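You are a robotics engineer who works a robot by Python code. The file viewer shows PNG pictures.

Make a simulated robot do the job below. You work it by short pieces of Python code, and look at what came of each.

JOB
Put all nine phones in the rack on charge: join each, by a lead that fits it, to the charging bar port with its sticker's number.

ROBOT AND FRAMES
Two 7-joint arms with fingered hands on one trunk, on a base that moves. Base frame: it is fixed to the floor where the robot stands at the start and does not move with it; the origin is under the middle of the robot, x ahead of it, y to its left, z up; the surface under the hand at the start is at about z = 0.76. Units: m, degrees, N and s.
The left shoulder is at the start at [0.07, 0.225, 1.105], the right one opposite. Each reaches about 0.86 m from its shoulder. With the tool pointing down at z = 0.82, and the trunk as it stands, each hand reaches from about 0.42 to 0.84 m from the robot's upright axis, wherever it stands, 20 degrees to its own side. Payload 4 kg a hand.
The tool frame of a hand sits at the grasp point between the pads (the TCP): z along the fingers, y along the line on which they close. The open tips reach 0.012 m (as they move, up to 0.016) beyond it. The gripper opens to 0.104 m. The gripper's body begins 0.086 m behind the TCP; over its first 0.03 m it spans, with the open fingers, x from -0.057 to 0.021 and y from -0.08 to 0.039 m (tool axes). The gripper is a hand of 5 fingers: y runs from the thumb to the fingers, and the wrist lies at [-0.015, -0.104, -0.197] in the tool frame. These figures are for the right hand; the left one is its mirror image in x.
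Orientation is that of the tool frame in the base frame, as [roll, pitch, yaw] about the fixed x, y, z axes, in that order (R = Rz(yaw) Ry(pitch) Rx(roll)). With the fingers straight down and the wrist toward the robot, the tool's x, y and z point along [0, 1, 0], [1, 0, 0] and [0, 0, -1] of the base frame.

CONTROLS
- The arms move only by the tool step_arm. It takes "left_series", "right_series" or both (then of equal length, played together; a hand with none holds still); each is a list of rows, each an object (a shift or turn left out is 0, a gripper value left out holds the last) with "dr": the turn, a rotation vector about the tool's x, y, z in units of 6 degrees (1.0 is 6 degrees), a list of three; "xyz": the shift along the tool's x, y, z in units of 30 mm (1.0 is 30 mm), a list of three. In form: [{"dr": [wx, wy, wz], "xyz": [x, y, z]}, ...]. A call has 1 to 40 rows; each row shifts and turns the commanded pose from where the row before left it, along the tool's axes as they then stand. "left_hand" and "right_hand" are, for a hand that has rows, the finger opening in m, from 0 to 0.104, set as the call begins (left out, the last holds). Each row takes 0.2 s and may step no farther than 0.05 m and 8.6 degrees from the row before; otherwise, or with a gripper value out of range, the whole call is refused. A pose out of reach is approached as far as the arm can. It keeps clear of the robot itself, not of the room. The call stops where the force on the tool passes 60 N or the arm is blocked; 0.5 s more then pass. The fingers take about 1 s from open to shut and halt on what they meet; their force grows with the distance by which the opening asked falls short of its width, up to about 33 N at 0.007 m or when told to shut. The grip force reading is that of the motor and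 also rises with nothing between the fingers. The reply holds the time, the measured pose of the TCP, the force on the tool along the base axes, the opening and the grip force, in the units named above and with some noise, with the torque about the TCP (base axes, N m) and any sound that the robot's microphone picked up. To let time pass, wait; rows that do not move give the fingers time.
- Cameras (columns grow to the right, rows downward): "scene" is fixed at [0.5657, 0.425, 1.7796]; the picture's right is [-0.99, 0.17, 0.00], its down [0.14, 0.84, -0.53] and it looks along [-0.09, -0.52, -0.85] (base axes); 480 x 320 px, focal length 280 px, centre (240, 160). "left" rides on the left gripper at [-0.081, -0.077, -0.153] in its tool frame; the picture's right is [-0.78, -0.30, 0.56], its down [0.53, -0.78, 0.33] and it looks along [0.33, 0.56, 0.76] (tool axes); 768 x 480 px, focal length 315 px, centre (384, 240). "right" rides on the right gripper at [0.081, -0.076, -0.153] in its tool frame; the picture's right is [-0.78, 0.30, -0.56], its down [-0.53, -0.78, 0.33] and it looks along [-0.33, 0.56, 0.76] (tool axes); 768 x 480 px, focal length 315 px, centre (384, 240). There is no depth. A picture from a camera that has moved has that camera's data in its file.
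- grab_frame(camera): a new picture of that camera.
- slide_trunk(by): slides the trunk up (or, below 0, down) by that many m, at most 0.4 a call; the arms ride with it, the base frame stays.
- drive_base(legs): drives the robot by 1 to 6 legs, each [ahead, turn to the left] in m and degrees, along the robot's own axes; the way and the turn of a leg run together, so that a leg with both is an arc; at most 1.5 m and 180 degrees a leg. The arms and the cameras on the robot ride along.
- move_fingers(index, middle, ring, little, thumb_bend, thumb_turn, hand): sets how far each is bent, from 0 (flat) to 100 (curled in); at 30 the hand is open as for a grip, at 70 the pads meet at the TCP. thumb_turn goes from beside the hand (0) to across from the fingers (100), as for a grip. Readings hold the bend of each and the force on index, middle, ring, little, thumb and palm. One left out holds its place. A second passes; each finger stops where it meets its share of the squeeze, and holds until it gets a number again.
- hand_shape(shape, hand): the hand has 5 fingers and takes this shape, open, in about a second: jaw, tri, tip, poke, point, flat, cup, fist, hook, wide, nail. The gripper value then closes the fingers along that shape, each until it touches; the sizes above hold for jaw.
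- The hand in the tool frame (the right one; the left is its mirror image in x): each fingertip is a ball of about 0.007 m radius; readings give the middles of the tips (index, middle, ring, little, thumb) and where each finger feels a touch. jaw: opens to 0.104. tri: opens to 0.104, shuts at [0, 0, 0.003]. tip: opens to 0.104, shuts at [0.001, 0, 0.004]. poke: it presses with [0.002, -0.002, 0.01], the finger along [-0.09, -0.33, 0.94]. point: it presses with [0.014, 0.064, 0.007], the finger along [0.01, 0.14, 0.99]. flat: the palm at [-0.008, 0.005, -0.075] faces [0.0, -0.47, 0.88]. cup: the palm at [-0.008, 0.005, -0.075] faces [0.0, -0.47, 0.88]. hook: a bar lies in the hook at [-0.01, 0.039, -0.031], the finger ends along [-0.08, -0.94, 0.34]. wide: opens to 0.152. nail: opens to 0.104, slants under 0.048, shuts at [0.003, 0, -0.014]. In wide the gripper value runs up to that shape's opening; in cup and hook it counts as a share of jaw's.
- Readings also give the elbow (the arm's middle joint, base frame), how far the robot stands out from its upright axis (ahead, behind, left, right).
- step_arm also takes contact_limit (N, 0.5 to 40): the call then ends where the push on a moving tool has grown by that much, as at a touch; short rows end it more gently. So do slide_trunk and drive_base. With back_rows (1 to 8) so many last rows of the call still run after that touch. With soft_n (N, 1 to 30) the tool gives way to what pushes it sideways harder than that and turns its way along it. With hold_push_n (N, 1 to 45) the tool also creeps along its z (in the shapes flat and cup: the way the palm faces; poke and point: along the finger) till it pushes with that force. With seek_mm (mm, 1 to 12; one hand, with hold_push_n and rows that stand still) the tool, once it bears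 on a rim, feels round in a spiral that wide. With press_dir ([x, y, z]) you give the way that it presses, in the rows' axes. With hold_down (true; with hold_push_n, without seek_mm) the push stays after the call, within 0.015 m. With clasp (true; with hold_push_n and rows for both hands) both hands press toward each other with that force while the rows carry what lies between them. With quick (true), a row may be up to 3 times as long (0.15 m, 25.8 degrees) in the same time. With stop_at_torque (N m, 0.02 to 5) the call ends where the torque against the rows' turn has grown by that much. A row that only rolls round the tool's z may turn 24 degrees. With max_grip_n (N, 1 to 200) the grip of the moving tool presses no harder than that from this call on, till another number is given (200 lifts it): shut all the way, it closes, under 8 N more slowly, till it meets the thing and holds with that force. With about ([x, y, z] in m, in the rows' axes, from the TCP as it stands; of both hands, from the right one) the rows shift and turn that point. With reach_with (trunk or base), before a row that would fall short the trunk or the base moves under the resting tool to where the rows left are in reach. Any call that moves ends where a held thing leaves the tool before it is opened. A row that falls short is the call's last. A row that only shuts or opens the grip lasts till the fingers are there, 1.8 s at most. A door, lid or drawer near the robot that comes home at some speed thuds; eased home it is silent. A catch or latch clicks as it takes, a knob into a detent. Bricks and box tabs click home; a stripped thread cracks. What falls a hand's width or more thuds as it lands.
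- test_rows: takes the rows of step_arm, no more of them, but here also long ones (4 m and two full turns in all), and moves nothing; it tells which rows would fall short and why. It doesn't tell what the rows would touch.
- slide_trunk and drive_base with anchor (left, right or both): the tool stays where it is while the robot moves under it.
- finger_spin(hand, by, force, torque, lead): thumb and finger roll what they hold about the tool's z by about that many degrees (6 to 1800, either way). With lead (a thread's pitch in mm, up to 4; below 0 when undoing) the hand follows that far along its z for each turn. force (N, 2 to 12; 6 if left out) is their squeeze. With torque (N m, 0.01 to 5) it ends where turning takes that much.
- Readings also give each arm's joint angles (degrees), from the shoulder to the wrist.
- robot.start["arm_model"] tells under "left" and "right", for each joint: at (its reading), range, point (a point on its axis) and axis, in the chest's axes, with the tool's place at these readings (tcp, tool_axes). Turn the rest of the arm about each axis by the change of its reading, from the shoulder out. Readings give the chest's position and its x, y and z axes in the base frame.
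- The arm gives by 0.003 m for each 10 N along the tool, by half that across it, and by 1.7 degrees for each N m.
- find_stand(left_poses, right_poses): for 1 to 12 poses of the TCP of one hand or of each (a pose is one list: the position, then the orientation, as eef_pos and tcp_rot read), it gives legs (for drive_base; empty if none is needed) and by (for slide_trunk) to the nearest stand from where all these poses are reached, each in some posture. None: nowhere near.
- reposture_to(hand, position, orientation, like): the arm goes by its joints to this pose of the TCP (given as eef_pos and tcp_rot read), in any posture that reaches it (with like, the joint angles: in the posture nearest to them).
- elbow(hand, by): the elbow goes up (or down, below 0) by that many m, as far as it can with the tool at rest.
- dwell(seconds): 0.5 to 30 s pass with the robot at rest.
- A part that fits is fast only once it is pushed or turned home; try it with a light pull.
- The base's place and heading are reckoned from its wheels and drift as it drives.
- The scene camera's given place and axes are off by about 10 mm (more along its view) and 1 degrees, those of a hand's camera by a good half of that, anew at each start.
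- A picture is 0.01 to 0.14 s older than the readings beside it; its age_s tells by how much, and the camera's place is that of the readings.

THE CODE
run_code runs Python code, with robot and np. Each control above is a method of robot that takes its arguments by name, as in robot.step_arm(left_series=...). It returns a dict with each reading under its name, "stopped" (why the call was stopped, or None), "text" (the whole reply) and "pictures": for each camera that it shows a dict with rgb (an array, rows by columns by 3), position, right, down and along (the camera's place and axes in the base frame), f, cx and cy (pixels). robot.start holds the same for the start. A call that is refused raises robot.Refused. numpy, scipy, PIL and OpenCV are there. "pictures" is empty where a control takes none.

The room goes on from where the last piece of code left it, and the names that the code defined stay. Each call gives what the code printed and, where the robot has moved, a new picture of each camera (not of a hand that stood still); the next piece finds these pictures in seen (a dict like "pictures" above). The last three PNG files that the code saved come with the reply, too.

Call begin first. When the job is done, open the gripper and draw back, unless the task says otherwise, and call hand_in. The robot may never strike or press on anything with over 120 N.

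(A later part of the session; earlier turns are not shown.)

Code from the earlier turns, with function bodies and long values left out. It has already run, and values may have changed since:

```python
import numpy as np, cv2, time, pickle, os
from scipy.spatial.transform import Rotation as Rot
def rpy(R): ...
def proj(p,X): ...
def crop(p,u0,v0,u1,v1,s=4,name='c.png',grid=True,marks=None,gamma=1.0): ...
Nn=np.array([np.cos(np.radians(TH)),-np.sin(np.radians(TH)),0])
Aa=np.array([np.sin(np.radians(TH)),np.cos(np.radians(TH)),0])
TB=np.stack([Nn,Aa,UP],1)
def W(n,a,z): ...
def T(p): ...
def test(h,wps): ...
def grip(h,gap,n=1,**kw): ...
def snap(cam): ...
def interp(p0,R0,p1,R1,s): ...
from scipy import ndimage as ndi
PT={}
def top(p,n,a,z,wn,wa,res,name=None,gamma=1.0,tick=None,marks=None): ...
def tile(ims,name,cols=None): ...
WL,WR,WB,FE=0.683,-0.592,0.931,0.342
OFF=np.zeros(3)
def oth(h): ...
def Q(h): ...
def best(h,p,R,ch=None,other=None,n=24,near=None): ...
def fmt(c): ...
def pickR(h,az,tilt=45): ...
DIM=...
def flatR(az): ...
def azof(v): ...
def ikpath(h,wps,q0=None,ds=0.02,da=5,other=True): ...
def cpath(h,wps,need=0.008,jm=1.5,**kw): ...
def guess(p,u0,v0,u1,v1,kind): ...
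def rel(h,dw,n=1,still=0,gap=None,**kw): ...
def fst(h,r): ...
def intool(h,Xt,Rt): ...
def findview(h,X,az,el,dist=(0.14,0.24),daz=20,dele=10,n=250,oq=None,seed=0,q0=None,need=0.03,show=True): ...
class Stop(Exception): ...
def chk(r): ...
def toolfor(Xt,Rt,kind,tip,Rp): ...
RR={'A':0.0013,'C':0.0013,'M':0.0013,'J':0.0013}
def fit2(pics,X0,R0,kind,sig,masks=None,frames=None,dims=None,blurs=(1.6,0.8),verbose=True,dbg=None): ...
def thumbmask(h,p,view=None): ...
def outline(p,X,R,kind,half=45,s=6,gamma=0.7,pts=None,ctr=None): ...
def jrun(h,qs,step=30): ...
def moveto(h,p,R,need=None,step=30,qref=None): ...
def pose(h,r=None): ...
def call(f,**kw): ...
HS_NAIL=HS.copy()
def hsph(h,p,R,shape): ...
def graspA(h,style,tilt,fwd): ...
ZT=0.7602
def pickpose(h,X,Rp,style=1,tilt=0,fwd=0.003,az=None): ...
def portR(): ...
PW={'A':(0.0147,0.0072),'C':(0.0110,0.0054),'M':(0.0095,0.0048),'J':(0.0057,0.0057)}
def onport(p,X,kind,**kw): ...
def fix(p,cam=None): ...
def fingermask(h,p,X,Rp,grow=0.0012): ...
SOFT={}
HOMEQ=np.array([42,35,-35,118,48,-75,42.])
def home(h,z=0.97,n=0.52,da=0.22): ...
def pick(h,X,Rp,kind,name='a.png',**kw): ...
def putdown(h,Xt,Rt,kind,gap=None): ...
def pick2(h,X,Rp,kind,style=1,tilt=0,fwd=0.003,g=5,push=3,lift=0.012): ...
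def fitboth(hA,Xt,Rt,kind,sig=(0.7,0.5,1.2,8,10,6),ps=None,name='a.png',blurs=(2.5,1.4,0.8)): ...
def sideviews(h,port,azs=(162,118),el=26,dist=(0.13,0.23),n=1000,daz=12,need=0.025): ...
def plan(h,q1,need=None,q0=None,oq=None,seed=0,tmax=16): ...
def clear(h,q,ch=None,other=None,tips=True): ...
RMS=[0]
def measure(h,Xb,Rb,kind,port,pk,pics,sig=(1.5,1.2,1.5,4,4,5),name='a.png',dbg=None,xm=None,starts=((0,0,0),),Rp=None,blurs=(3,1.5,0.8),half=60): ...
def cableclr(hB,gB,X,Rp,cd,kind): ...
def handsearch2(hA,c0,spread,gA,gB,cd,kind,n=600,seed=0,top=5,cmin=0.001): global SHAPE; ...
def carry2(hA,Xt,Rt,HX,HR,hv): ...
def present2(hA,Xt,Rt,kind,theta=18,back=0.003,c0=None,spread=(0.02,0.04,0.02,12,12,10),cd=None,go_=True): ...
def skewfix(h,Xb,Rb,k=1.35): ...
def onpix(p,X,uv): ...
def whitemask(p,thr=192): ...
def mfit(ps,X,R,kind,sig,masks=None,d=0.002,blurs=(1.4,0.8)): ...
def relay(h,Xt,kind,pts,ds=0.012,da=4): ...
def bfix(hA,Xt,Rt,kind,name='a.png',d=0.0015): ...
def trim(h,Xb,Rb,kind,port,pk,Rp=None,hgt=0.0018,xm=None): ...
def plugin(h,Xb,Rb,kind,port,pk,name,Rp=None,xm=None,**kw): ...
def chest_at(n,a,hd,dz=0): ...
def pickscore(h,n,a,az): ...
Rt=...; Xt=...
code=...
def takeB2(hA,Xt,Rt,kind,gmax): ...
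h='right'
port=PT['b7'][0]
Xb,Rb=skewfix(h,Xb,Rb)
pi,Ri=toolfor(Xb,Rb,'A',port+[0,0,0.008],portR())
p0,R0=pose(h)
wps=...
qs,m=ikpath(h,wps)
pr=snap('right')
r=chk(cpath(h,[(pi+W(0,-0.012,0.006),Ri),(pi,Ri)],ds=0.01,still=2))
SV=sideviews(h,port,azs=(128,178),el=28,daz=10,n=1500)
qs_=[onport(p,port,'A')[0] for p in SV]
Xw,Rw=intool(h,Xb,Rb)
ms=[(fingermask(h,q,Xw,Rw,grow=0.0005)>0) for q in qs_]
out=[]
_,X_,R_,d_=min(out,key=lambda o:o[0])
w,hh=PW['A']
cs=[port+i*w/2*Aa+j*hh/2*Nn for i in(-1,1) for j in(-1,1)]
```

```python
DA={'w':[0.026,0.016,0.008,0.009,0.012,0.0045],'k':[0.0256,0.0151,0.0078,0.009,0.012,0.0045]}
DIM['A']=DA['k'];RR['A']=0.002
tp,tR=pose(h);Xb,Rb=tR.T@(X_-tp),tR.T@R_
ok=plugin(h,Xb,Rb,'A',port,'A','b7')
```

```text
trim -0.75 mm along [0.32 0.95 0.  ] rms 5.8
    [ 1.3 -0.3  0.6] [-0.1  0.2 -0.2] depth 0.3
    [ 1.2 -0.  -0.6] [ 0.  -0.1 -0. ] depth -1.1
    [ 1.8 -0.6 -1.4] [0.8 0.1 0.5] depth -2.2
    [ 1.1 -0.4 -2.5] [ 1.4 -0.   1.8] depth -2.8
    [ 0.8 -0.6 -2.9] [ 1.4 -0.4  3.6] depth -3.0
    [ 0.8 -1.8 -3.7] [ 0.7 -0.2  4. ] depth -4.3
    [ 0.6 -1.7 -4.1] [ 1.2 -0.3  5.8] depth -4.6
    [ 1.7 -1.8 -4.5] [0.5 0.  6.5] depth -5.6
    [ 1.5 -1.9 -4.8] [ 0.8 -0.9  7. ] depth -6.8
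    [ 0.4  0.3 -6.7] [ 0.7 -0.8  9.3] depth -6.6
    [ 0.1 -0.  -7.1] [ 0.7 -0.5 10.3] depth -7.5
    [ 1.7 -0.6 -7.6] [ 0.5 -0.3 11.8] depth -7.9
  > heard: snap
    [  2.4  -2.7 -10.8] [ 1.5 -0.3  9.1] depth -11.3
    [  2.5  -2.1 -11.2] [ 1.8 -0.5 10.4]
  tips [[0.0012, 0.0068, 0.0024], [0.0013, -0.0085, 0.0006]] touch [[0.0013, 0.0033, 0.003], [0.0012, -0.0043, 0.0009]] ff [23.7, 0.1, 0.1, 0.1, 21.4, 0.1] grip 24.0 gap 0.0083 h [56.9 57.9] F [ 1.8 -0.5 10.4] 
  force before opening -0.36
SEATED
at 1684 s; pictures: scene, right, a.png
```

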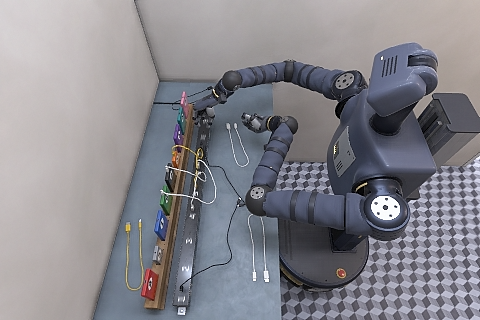

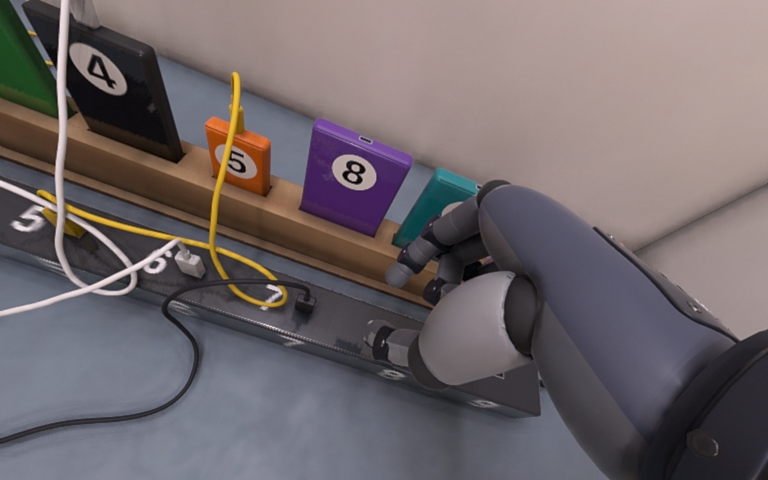

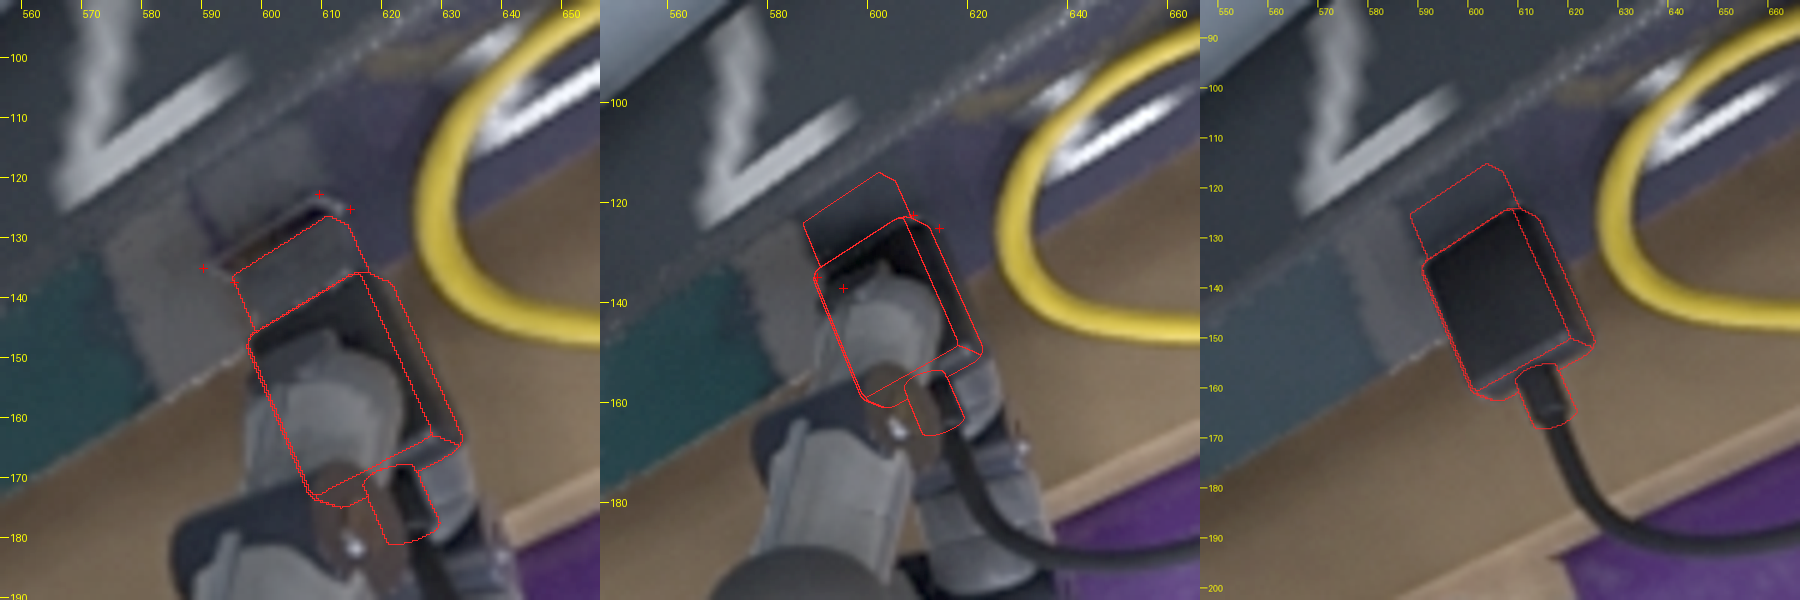

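```python
SOFT['k7']=((0.55,-0.15,0.76),(0.68,-0.03,0.87))
home('left',1.02,da=0.22)
chk(rel('right',W(-0.02,-0.03,0.08),4,1))
v=findview('right',W(0.74,-0.44,0.765),-170,62,(0.22,0.32),40,14,1500,need=0.04)
jrun('right',plan('right',v[0]));pA=snap('right')
top(pA,0.75,-0.44,ZT+0.003,0.36,0.32,0.00033,'a.png',gamma=0.7);print(Q('right').round(),fmt(clear('right',Q('right'))))
```

```text
183 views
   [  62.   58.  -54.   74.   50. -103.   80.] az -209 el 72 d 0.23 [125. 127.] clr 0.062
   [  83.   62.  -84.   75.   72. -103.   94.] az -206 el 74 d 0.25 [101.  95.] clr 0.073
   [  69.   63.  -66.   79.   75. -103.  133.] az -170 el 71 d 0.26 [ 98. 215.] clr 0.063
[  58.   57.  -47.   75.   46. -105.   78.] {'table': 0.062, 'bar': 0.092, 'rack': 0.122, 'phones': 0.08, 'wall': 0.066, 'body': 0.316, 'soft': 0.256}
at 1702 s; pictures: scene, right, left, a.png
```

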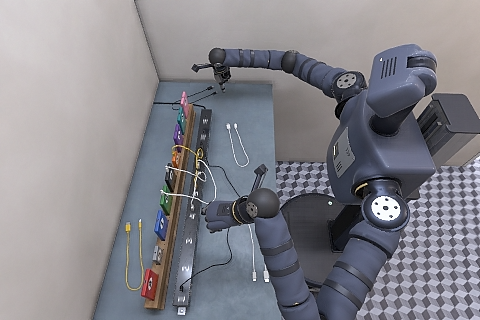

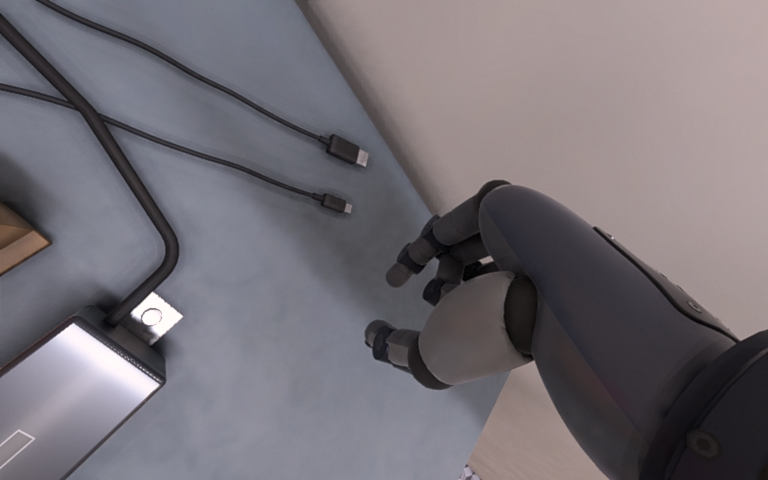

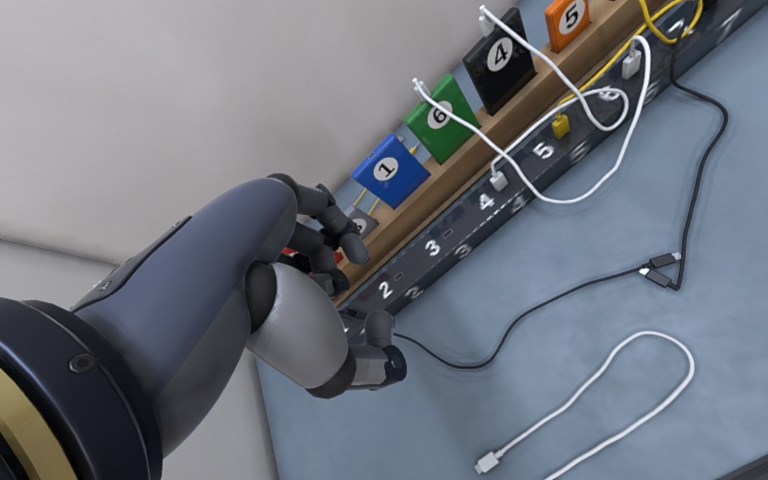

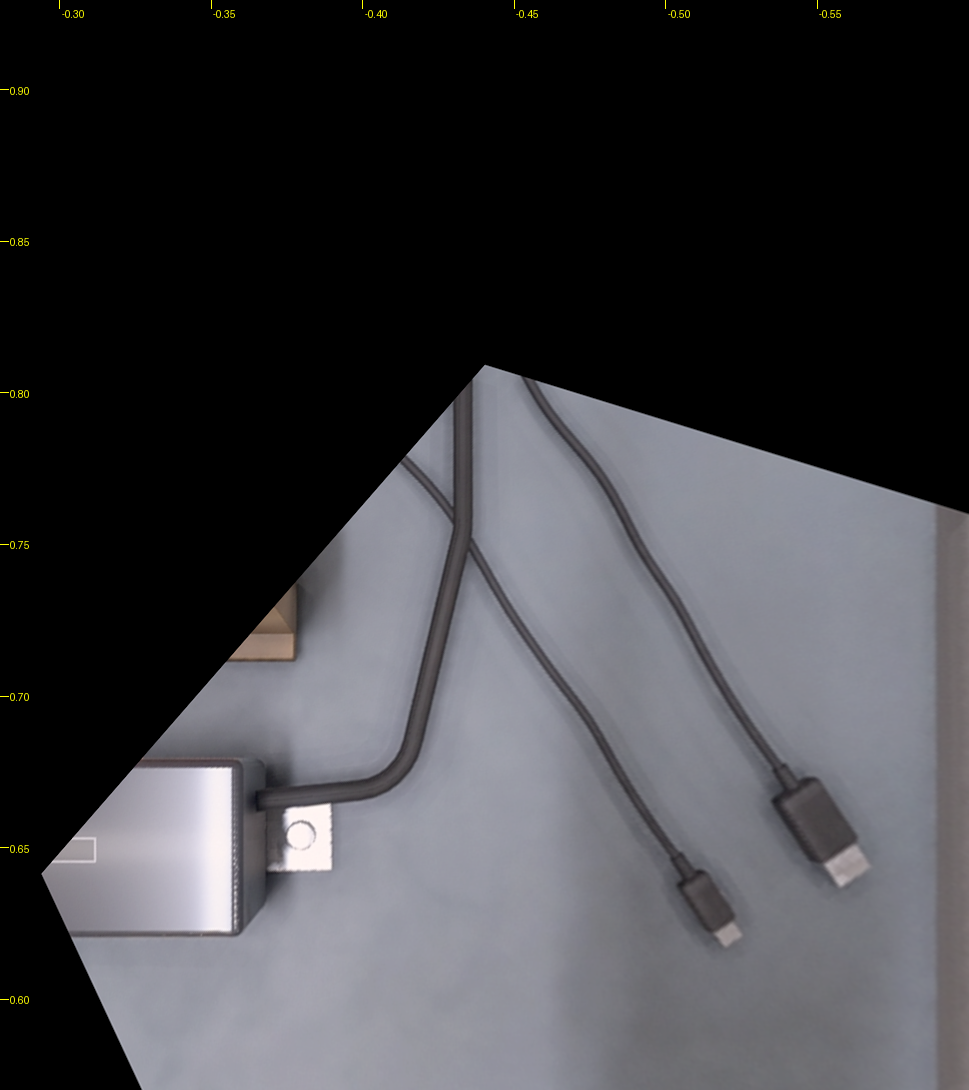

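```python
XM_,RM_=mfit([pA],W(0.632,-0.513,ZT+0.003),flatR(-148),'M',(3,3,0,0,0,6));print(T(XM_),azof(RM_[:,0]))
XA_,RA_=mfit([pA],W(0.659,-0.549,ZT+0.004),flatR(-148),'A',(3,3,0,0,0,6));print(T(XA_),azof(RA_[:,0]))
SHAPE={'right':'nail'}
for X_,R_ in ((XM_,RM_),(XA_,RA_)):
  for style in (1,2):
    for da in (0,15):
        G,Rg=pickpose('right',X_,R_,style=style,az=azof(R_[:,0])+da);q,sc=best('right',G,Rg,n=20)
        C_,r_=hsph('right',G,Rg,'nail');d=(C_@TB-OFF)[:,1]-WR-r_
        print(style,da,None if q is None else q.round(),round(sc,2),'hand-wall',d.min().round(3),d.argmin(),None if q is None else round(clear('right',q)['wall'],3))
SHAPE={};print(HS_NAIL.round(3)[:12],WR)
crop(pA,50,70,150,150,8,'a.png',gamma=0.6)
```

```text
mfit [(4.3, [-0.3, 0.2]), (4.3, [-0.3, 0.2]), (4.4, [-0.3, 0.2]), (4.3, [-0.3, 0.2]), (4.3, [-0.3, 0.2])]
[ 0.6323 -0.5131  0.7632] -145.91031874662852
  mfit [(5.5, [-0.7, -0.8]), (5.5, [-0.8, -0.7]), (5.5, [-0.8, -0.8]), (5.5, [-0.7, -0.8]), (5.5, [-0.8, -0.8])]
[ 0.6592 -0.5479  0.7642] -145.82339540481567
1 0 [  36.   54.  -29.   73. -154.   74. -117.] 0.24 hand-wall 0.023 11 0.024
1 15 [  31.   55.  -24.   74. -147.   65. -134.] 0.18 hand-wall 0.017 11 0.018
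2 0 None -9 hand-wall -0.059 15 None
2 15 None -9 hand-wall -0.062 15 None
1 0 [ 48.  13.  43.  59. -32. -66.  12.] -0.11 hand-wall -0.011 11 -0.011
1 15 [ 84.   7. 111.  60. 111.  38. 138.] -0.17 hand-wall -0.017 11 -0.017
2 0 None -9 hand-wall -0.094 15 None
2 15 None -9 hand-wall -0.097 15 None
[[ 0.003 -0.013 -0.015  0.007]
 [ 0.003 -0.036 -0.022  0.01 ]
 [ 0.    -0.04  -0.05   0.024]
 [ 0.    -0.04  -0.085  0.026]
 [ 0.003  0.011 -0.014  0.007]
 [ 0.004  0.027 -0.024  0.009]
 [ 0.006  0.034 -0.045  0.011]
 [ 0.008  0.03  -0.075  0.014]
 [-0.011  0.014 -0.042  0.013]
 [-0.028  0.012 -0.046  0.013]
 [-0.043  0.01  -0.051  0.013]
 [-0.035  0.01  -0.088  0.024]] -0.592
at 1702 s; pictures: a.png
```

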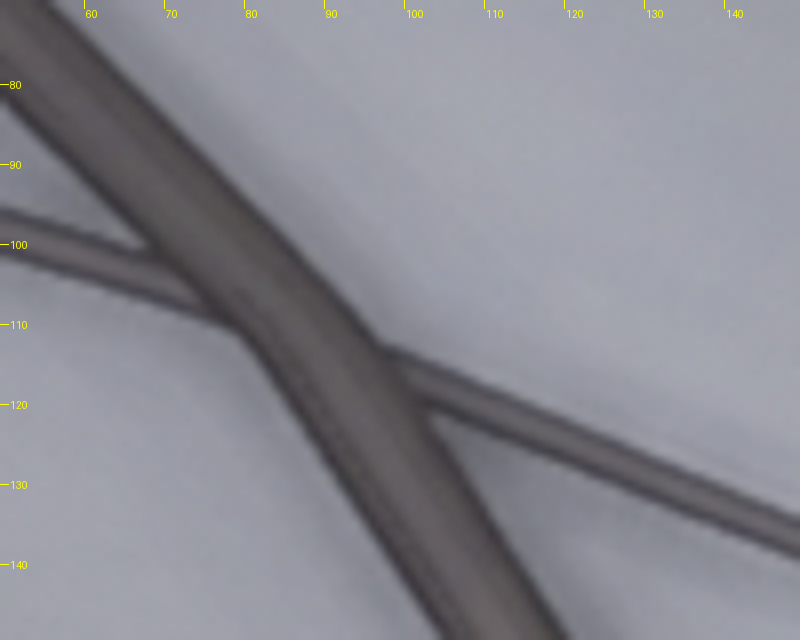

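```python
DIM['A']=DA['w']
chk(rel('right',W(-0.03,0.05,0.04),3,1))
moveto('right',W(0.52,-0.29,0.86),pickR('right',-80,0),qref=HOMEQ);p=snap('right')
X,R=mfit([p],W(0.548,-0.29,ZT+0.004),flatR(-80),'A',(3,3,0,0,0,6),masks=[thumbmask('right',p)]);print(T(X),azof(R[:,0]))
Xt,Rt=pick('right',X,R,'A',qref=HOMEQ,name='b.png')
if Xt[2]<-0.008:
    relay('right',Xt,'A',[(0.52,-0.275,0.06,-75),(0.44,-0.20,0.11,-45),(0.42,-0.145,0.07,-15),(0.47,-0.135,0.03,-8),(0.54,-0.14,0.014,-10)])
    top(snap('right'),0.48,-0.12,ZT+0.003,0.30,0.36,0.0004,'a.png',gamma=0.75)
```

```text
mfit [(6.8, [-1.5, 0.1]), (7.5, [-1.5, 1.5]), (6.8, [-1.6, 0.0]), (6.8, [-1.5, 0.1]), (6.7, [-1.6, 0.1])]
[ 0.5478 -0.2884  0.7642] -76.81834646421291
  mfit [(6.7, [1.8, -0.7]), (7.3, [1.7, -0.3]), (6.7, [1.8, -0.7]), (6.6, [1.8, -0.7]), (6.7, [1.8, -0.7])]
  tips [[0.002, 0.0197, -0.014], [0.0025, -0.0205, -0.016]] touch [[0.0018, -0.0301, -0.0099]] ff [0.0, 0.0, 0.1, 0.1, 0.6, 0.1] grip 0.1 gap 0.0255 h [11.  12.9] F [-0.   0.1  0.1] stopped in row 4 (right hand): the force on the tool changed by as much as was asked; the commanded pose now lies on the row's line, as far along as the tool got
  tips [[0.002, 0.0197, -0.014], [0.0017, -0.0214, -0.0146]] touch [[0.0022, -0.0295, -0.0089]] ff [0.0, 0.1, 0.0, 0.0, 2.4, 0.0] grip 0.0 gap 0.0256 h [11.1 11.7] F [0.4 0.1 2.8] 
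Traceback (most recent call last):
  File "code187", line 5, in <module>
    Xt,Rt=pick('right',X,R,'A',qref=HOMEQ,name='b.png')
          ~~~~^^^^^^^^^^^^^^^^^^^^^^^^^^^^^^^^^^^^^^^^^
Stop: touched high
at 1721 s; pictures: scene, right, b.png
```

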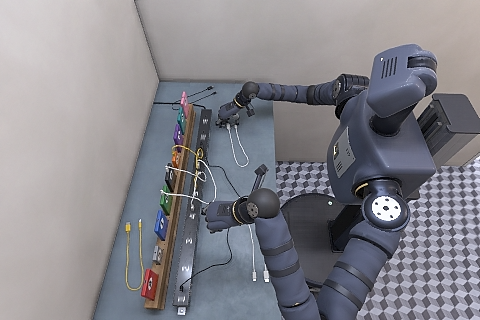

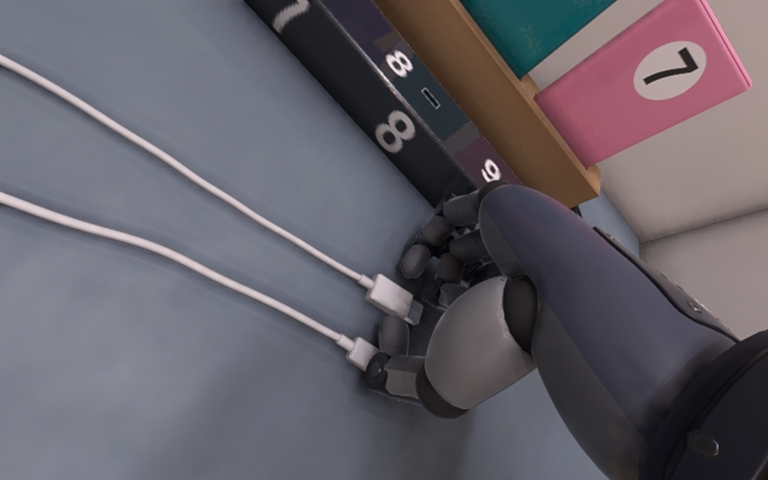

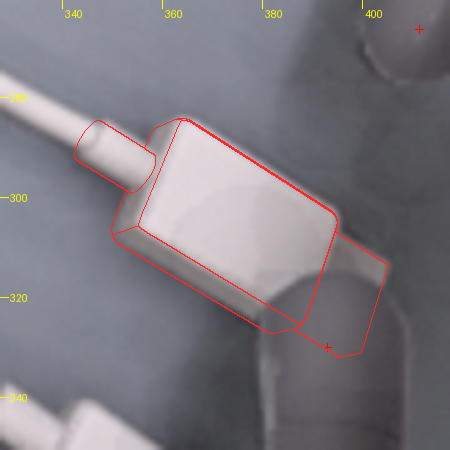

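```python
chk(rel('right',[0,0,0.018],3,1));grip('right',0.0205,5)
p=snap('right');X,R=mfit([p],X,R,'A',(2,2,0,0,0,4),masks=[thumbmask('right',p)])
Xt,Rt,i1=pick2('right',X,R,'A');i1.save('b.png')
if Xt[2]<-0.008:
    relay('right',Xt,'A',[(0.52,-0.275,0.06,-75),(0.44,-0.20,0.11,-45),(0.42,-0.145,0.07,-15),(0.47,-0.135,0.03,-8),(0.54,-0.14,0.014,-10)])
    top(snap('right'),0.48,-0.12,ZT+0.003,0.30,0.36,0.0004,'a.png',gamma=0.75)
```

```text
mfit [(7.1, [2.3, 0.2]), (7.1, [2.4, 0.2]), (7.2, [2.3, 0.2]), (7.1, [2.3, 0.2]), (7.1, [2.3, 0.2])]
  tips [[0.0031, 0.0176, -0.0126], [0.0022, -0.0186, -0.015]] touch [[0.0006, -0.0316, -0.0097]] ff [0.0, 0.0, 0.0, 0.0, 1.3, 0.0] grip 0.1 gap 0.0204 h [ 9.  11.3] F [-0.   0.1  1.7] stopped in row 5 (right hand): the force on the tool changed by as much as was asked; the commanded pose now lies on the row's line, as far along as the tool got
  tips [[0.0031, 0.0176, -0.0126], [0.0022, -0.0186, -0.015]] touch [[0.0008, -0.0308, -0.01]] ff [0.0, 0.0, 0.0, 0.2, 4.3, 0.1] grip 0.1 gap 0.0204 h [ 8.  10.4] F [0.3 0.1 2.6] 
  tips [[0.0027, 0.0132, -0.0134], [0.0029, -0.014, -0.0151]] touch [[0.0011, 0.007, -0.0104], [0.0006, -0.0085, -0.0098]] ff [5.9, 0.1, 0.0, 0.0, 6.7, 0.1] grip 4.8 gap 0.0116 h [ 9.6 11.1] F [-0.2 -0.1  2. ] 
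  tips [[0.0025, 0.0118, -0.0131], [0.0029, -0.014, -0.0151]] touch [[-0.0003, 0.007, -0.008], [-0.0002, -0.0087, -0.0084]] ff [4.9, 0.0, 0.0, 0.1, 5.0, 0.0] grip 5.1 gap 0.0107 h [20.2 22.1] F [-0.3  0.2 -0.2] 
fit2 A x 0.3(0.1) y -0.2(0.1) z -1.8(0.3) R 3.9(0.5) P -6.1(0.4) Y -0.9(0.3) rms 7.2 
  in hand [ 0.005  -0.0003 -0.0061]
at 1730 s; pictures: scene, right, b.png
```

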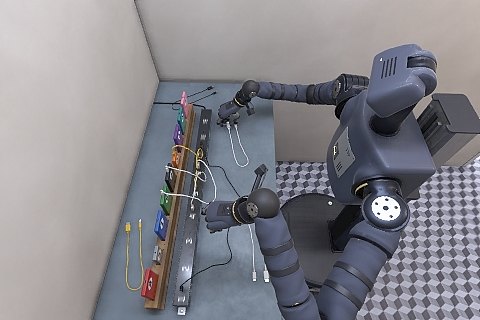

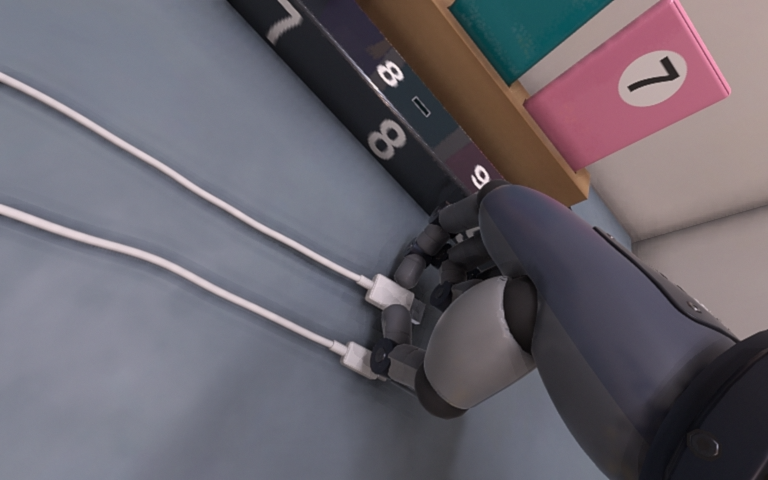

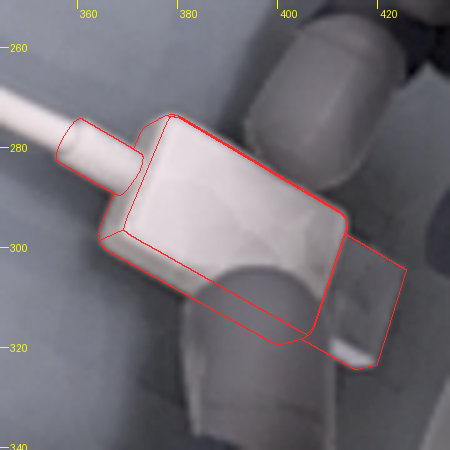

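```python
chk(rel('right',W(0.012,-0.038,-0.003),5,1))
X,R=putdown('right',Xt,Rt,'A');p=snap('right');X,R=mfit([p],X,R,'A',(2,2,0,0,0,6),masks=[thumbmask('right',p)])
Xt,Rt,i1=pick2('right',X,R,'A');i1.save('b.png')
if Xt[2]<-0.008:
    relay('right',Xt,'A',[(0.53,-0.30,0.06,-75),(0.44,-0.20,0.11,-45),(0.42,-0.145,0.07,-15),(0.47,-0.135,0.03,-8),(0.54,-0.14,0.014,-10)])
    top(snap('right'),0.48,-0.12,ZT+0.003,0.30,0.36,0.0004,'a.png',gamma=0.75)
```

```text
mfit [(7.3, [-0.1, -0.5]), (7.7, [-0.2, 0.2]), (7.2, [-0.0, -0.5]), (7.3, [-0.0, -0.4]), (7.3, [-0.1, -0.4])]
  tips [[0.0021, 0.0187, -0.0142], [0.0022, -0.0211, -0.015]] touch [[0.0051, 0.015, -0.0066]] ff [1.0, 0.0, 0.0, 0.0, 0.0, 0.1] grip 0.1 gap 0.025 h [8.  8.9] F [-1.6 -0.8  0.8] stopped in row 9 (right hand): the force on the tool changed by as much as was asked; the commanded pose now lies on the row's line, as far along as the tool got
  tips [[0.0021, 0.0203, -0.0141], [0.0022, -0.0211, -0.015]] touch [[0.0061, 0.0153, -0.0074]] ff [2.8, 0.1, 0.0, 0.0, 0.0, 0.1] grip 0.1 gap 0.025 h [7.9 9. ] F [-0.2  0.1  2.7] 
  tips [[0.0028, 0.0137, -0.0148], [0.0021, -0.0131, -0.0163]] touch [[0.0029, 0.0118, -0.0099], [0.0016, -0.0088, -0.0146]] ff [6.8, 0.0, 0.1, 0.1, 4.6, 0.1] grip 4.8 gap 0.013 h [8.4 9.9] F [0.7 0.2 2.5] 
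  tips [[0.0036, 0.0127, -0.0139], [0.0021, -0.0131, -0.0163]] touch [[0.0034, 0.0079, -0.0127], [0.0027, -0.0078, -0.0147]] ff [4.1, 0.0, 0.1, 0.0, 4.2, 0.1] grip 5.2 gap 0.012 h [18.3 20.8] F [-0.2 -0.1 -0.1] 
fit2 A x -1.0(0.1) y -0.1(0.1) z -1.2(0.2) R -1.0(0.4) P -2.5(0.3) Y 0.1(0.2) rms 6.4 
  in hand [ 0.0056  0.0005 -0.0093]
  relay {'table': 0.031, 'bar': 0.031, 'rack': 0.098, 'phones': 0.129, 'wall': 0.09, 'body': 0.157, 'other': 0.375, 'jm': 11.443} [ 31.  36. -25.  96.  74. -85. -51.]
  tips [[0.0038, 0.0116, -0.0135], [0.0035, -0.015, -0.0149]] touch [[0.0023, 0.0065, -0.0114], [0.003, -0.0089, -0.0146]] ff [4.5, 0.0, 0.1, 0.0, 4.5, 0.0] grip 5.0 gap 0.0115 h [17.5 18.9] F [ 0.5  0.1 -0.2]
at 1753 s; pictures: scene, right, b.png, a.png
```

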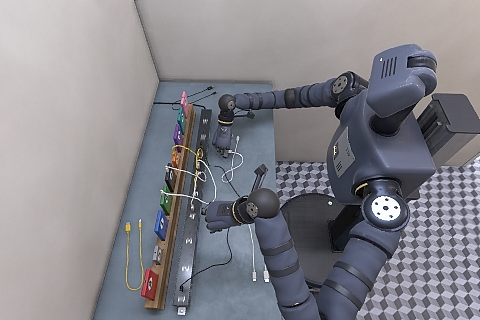

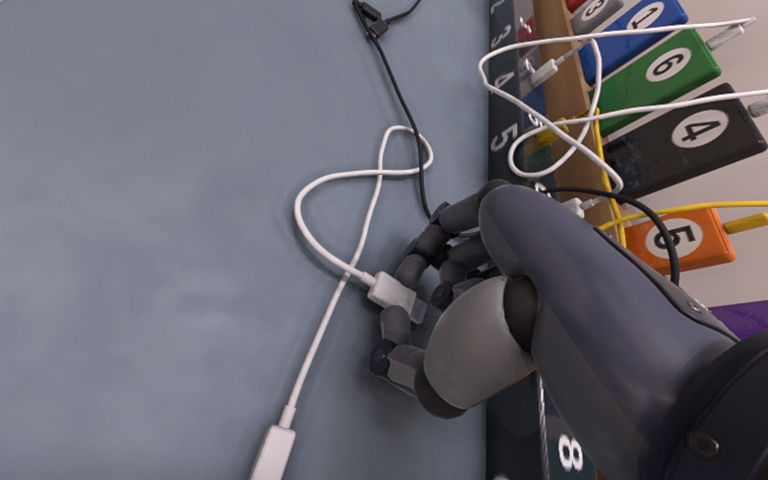

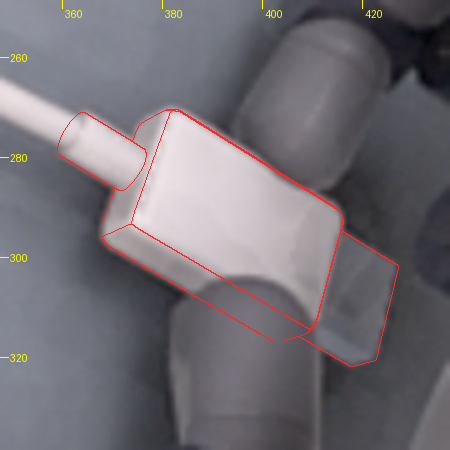

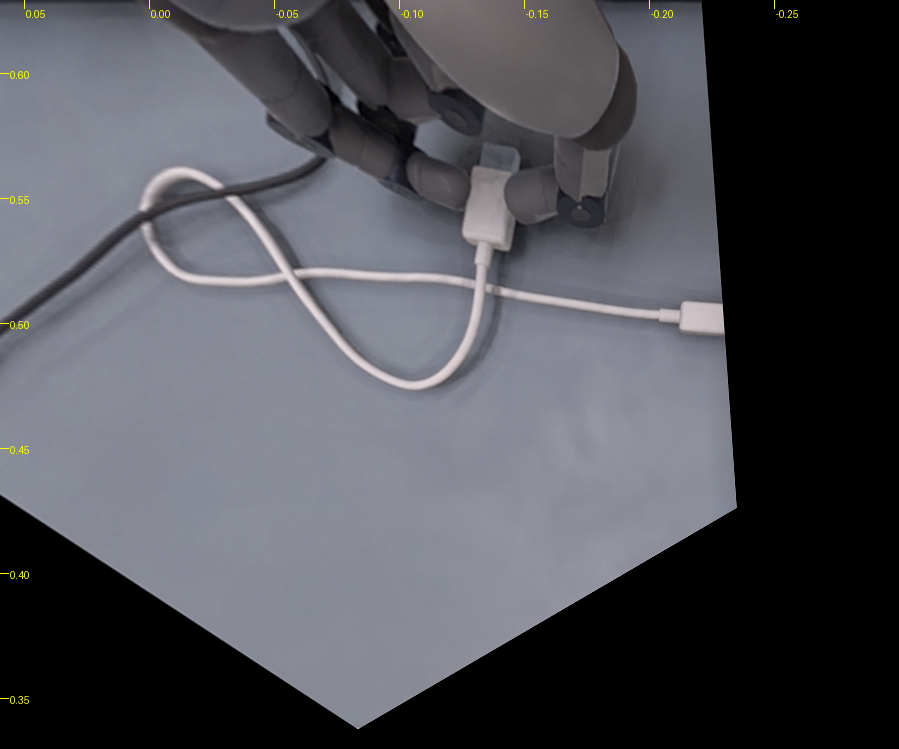

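```python
X,R=putdown('right',Xt,Rt,'A');p=snap('right');X,R=mfit([p],X,R,'A',(3,3,0,0,0,10),masks=[thumbmask('right',p)]);print(T(X),azof(R[:,0]))
chk(rel('right',W(-0.02,-0.02,0.07),4,1));home('right',1.0,da=0.38,n=0.50)
sc,q=pickscore('left',*T(X)[:2],azof(R[:,0]));print(sc,q)
Xt,Rt=pick('left',X,R,'A',qref=q,name='b.png')
if Xt[2]<-0.008:
    relay('left',Xt,'A',[(0.525,-0.13,0.035,-5)])
    Xt,Rt,gB=present2('left',Xt,Rt,'A',theta=16,c0=[0.50,-0.03,0.915,40,10,-58])
    Xt,Rt=fitboth('left',Xt,Rt,'A',sig=(0.7,0.5,0.8,5,5,4),name='a.png',blurs=(1.4,0.8));print(Xt,rpy(graspA('left',1,0,0)[1].T@Rt).round(1))
```

```text
mfit [(4.6, [4.6, 0.9]), (4.6, [4.7, 0.9]), (5.8, [4.4, 0.9]), (4.5, [4.9, 0.9]), (4.6, [4.8, 0.9])]
[ 0.5446 -0.1412  0.7642] -10.331709487848002
0.7417588195739697 [  77.929    -6.6813 -101.4756   54.3017  115.5728  -48.2231  -52.6348]
  mfit [(5.3, [-0.2, -0.4]), (3.5, [1.6, 1.8]), (5.9, [-0.1, -1.9]), (4.9, [1.7, 0.3]), (5.5, [-0.5, -0.5])]
  tips [[-0.002, 0.0194, -0.0124], [-0.0035, -0.021, -0.0148]] touch [[-0.0059, 0.0155, -0.0068]] ff [3.4, 0.0, 0.1, 0.1, 0.0, 0.0] grip 0.0 gap 0.0246 h [13.7 16. ] F [0.4 0.1 4.4] stopped in row 3 (left hand): the force on the tool changed by as much as was asked; the commanded pose now lies on the row's line, as far along as the tool got
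  tips [[-0.0015, 0.0207, -0.0135], [-0.0035, -0.021, -0.0148]] touch [[-0.0064, 0.017, -0.0074]] ff [2.0, 0.0, 0.0, 0.0, 0.1, 0.1] grip 0.1 gap 0.0265 h [14.2 15.5] F [-0.4  0.2  3. ] 
Traceback (most recent call last):
  File "code190", line 4, in <module>
    Xt,Rt=pick('left',X,R,'A',qref=q,name='b.png')
          ~~~~^^^^^^^^^^^^^^^^^^^^^^^^^^^^^^^^^^^^
Stop: touched high
at 1780 s; pictures: scene, right, left, b.png
```

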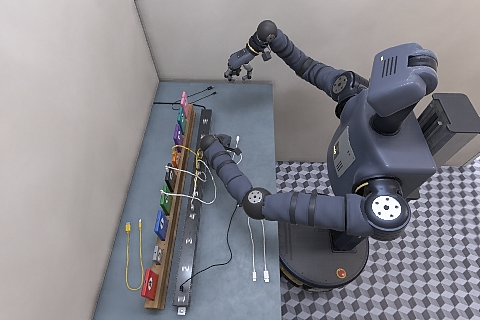

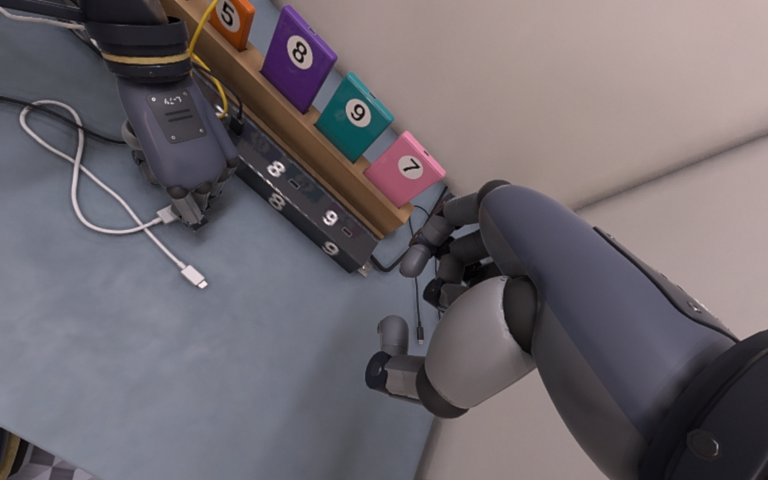

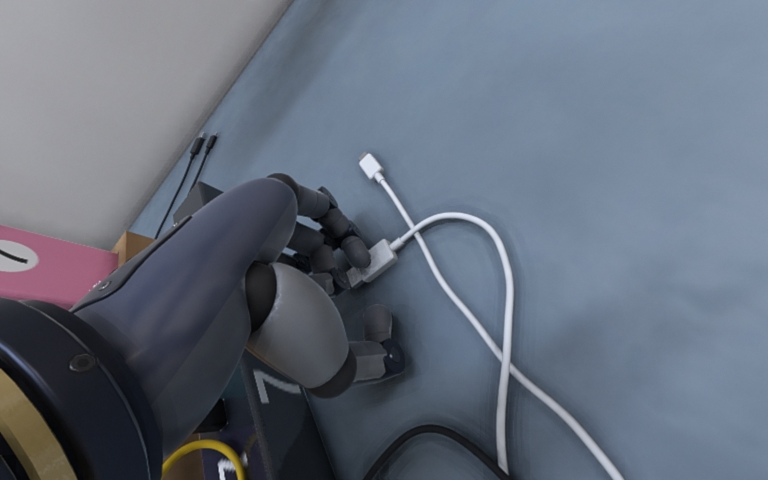

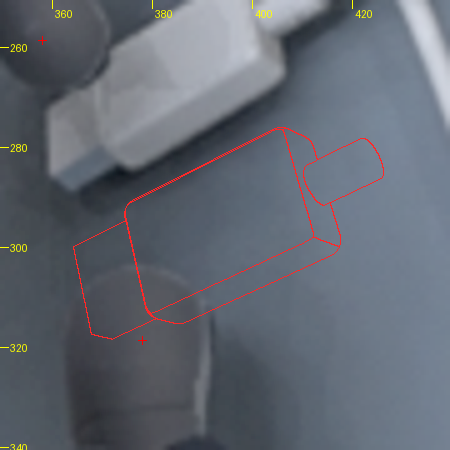

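```python
code='''
def contrast(p,X,R,kind):
    f=fix(p);L,w,t=DIM[kind][:3];g=p['rgb'].astype(float).mean(2);top_=R[:,2]*np.sign(R[2,2])
    def sm(P): uv=proj(f,np.array(P));return ndi.map_coordinates(g,[uv[:,1],uv[:,0]],order=1,mode='nearest')
    i=sm([X+R[:,0]*L*a+R[:,1]*w*b+top_*t/2 for a in(-0.38,-0.2,0,0.2) for b in(-0.3,0,0.3)])
    o=sm([X+R[:,0]*L*a+R[:,1]*(w/2+0.007)*b-top_*t/2 for a in(-0.8,-0.65,-0.5) for b in(-1,1)])
    return (np.median(i)-np.median(o))/np.median(o)
def mfit(ps,X,R,kind,sig,masks=None,d=0.002,blurs=(1.4,0.8)):
    out=[]
    for s in((0,0),(0,1),(0,-1),(1,0),(-1,0)):
        x,r=fit2(ps,X+R@np.array([s[0],s[1],0])*d,R,kind,sig,masks=masks,blurs=blurs,verbose=False);out.append((RMS[0],x,r))
    e,x,r=min(out,key=lambda o:o[0]);c=contrast(ps[0],x,r,kind)
    print('  mfit',[round(float(o[0]),1) for o in out],(R.T@(x-X)*1e3).round(1)[:2],'contrast %.2f'%c)
    if abs(c)<0.13: outline(ps[0],x,r,kind,70,5).save('a.png');raise Stop('plug not there')
    return x,r
'''
open('lib67.py','w').write(code);exec(code)
chk(rel('left',[0,0,0.022],3,2));p=snap('left');crop(p,330,210,450,330,6,'a.png')
```

```text
at 1781 s; pictures: scene, left, a.png
```

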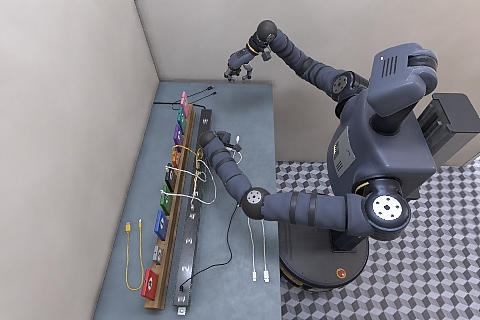

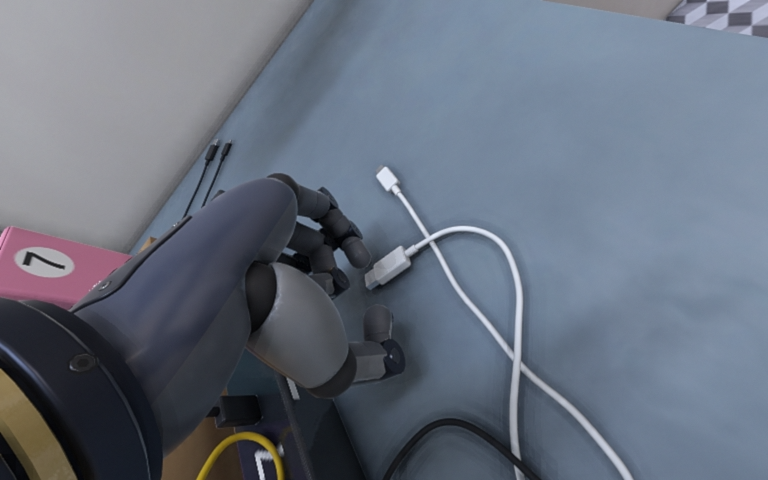

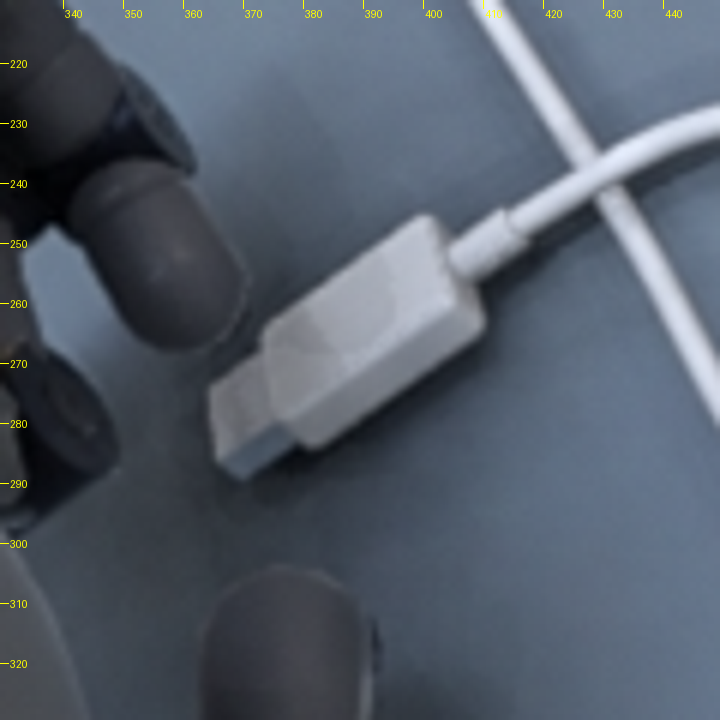

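```python
X,R=guess(p,388,262,369,278,'A');X,R=mfit([p],X,R,'A',(3,3,0,0,0,8),masks=[thumbmask('left',p)]);print(T(X),azof(R[:,0]),pickscore('left',*T(X)[:2],azof(R[:,0])))
G,Rg=pickpose('left',X,R);chk(cpath('left',[(G+[0,0,0.02],Rg)],still=2));p=snap('left')
X,R=mfit([p],X,R,'A',(2,2,0,0,0,4),masks=[thumbmask('left',p)]);i0=outline(p,X,R,'A',45,5)
Xt,Rt,i1=pick2('left',X,R,'A');tile([i0,i1],'b.png')
if Xt[2]<-0.008:
    relay('left',Xt,'A',[(0.525,-0.14,0.035,-5)])
    Xt,Rt,gB=present2('left',Xt,Rt,'A',theta=16,c0=[0.50,-0.03,0.915,40,10,-58])
    Xt,Rt=fitboth('left',Xt,Rt,'A',sig=(0.7,0.5,0.8,5,5,4),name='a.png',blurs=(1.4,0.8));print(Xt,rpy(graspA('left',1,0,0)[1].T@Rt).round(1))
```

```text
mfit [8.3, 8.2, 8.2, 8.2, 8.2] [-0.2  0.4] contrast 0.60
[ 0.5395 -0.1623  0.7642] -12.568325809665879 (np.float64(0.5316250353134994), array([  76.5395,  -11.3042, -100.0034,   48.3641,  115.6861,  -50.7162,  -55.873 ]))
  mfit [7.6, 7.8, 7.6, 7.6, 7.6] [0.7 0.5] contrast 0.60
  tips [[-0.002, 0.0199, -0.0142], [-0.0027, -0.0214, -0.0153]] touch [[-0.0066, 0.0153, -0.0057]] ff [1.1, 0.0, 0.1, 0.0, 0.1, 0.0] grip 0.1 gap 0.0252 h [7.7 8.8] F [0.6 0.5 1.7] stopped in row 8 (left hand): the force on the tool changed by as much as was asked; the commanded pose now lies on the row's line, as far along as the tool got
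  tips [[-0.002, 0.0199, -0.0142], [-0.0027, -0.0214, -0.0153]] touch [[-0.0066, 0.0157, -0.0059]] ff [2.9, 0.0, 0.1, 0.0, 0.1, 0.0] grip 0.1 gap 0.0264 h [8.  9.1] F [ 0.3 -0.4  2. ] 
  tips [[-0.0022, 0.012, -0.014], [-0.0012, -0.015, -0.0166]] touch [[-0.0051, 0.0122, -0.0109], [-0.0032, -0.0091, -0.0138]] ff [5.1, 0.0, 0.0, 0.0, 2.7, 0.0] grip 5.6 gap 0.0142 h [ 7.6 10.2] F [-0.  -0.8  2.8] 
  tips [[-0.0022, 0.012, -0.014], [-0.003, -0.0136, -0.0155]] touch [[-0.003, 0.0086, -0.0146], [-0.0024, -0.0078, -0.0139]] ff [4.8, 0.0, 0.1, 0.1, 4.7, 0.0] grip 5.0 gap 0.0125 h [18.4 19.9] F [-0.   0.1 -0.2] 
fit2 A x 0.3(0.1) y -0.7(0.1) z 1.5(0.2) R 9.9(0.5) P -3.0(0.3) Y -1.2(0.2) rms 6.4 
  in hand [-0.0063 -0.0005 -0.0118]
  relay {'table': 0.039, 'bar': 0.043, 'rack': 0.109, 'phones': 0.126, 'wall': 0.312, 'body': 0.188, 'other': 0.19, 'jm': 17.149} [ 77.  -2. -95.  67. 100. -49. -34.]
  tips [[-0.0022, 0.012, -0.014], [-0.0032, -0.0137, -0.0157]] touch [[-0.0027, 0.0077, -0.015], [-0.0032, -0.0093, -0.0137]] ff [4.6, 0.1, 0.0, 0.0, 4.6, 0.0] grip 5.4 gap 0.0125 h [36.5 38.2] F [-0.3  0.2  0.1] 
200
  1.01 cc 0.0067 [  0.509  -0.038   0.931  44.561  14.791 -61.446] [ 14.  17. -45. 121.  -7. -21.  44.] [  26.   51.  -30.  114.  127.  -50. -113.] [ 0.52 -0.59  0.61]
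  carry {'table': 0.051, 'bar': 0.055, 'rack': 0.115, 'phones': 0.125, 'wall': 0.197, 'body': 0.129, 'other': 0.195, 'jm': 23.37}
  tips [[-0.0027, 0.0122, -0.0139], [-0.0032, -0.0144, -0.0141]] touch [[-0.0027, 0.0072, -0.0146], [-0.0028, -0.0093, -0.0144]] ff [4.0, 0.0, 0.0, 0.0, 4.2, 0.0] grip 5.0 gap 0.0123 h [181.2 158.8] F [ 0.7  1.5 -0.2] 
fit2 A x -0.4(0.1) y -0.1(0.1) z -1.2(0.1) R 3.3(0.3) P -2.9(0.2) Y -0.2(0.2) rms 8.5 
  in A [-0.0067 -0.0006 -0.0107] [13.4 -5.9 -2.3]
fit2 A x -1.0(0.0) y 0.8(0.0) z 1.6(0.0) R -3.6(0.3) P 1.3(0.2) Y 2.4(0.2) rms 8.2 
[-0.0078 -0.001  -0.0123] [ 9.6 -5.2  0.4]
at 1814 s; pictures: scene, right, left, b.png, a.png
```

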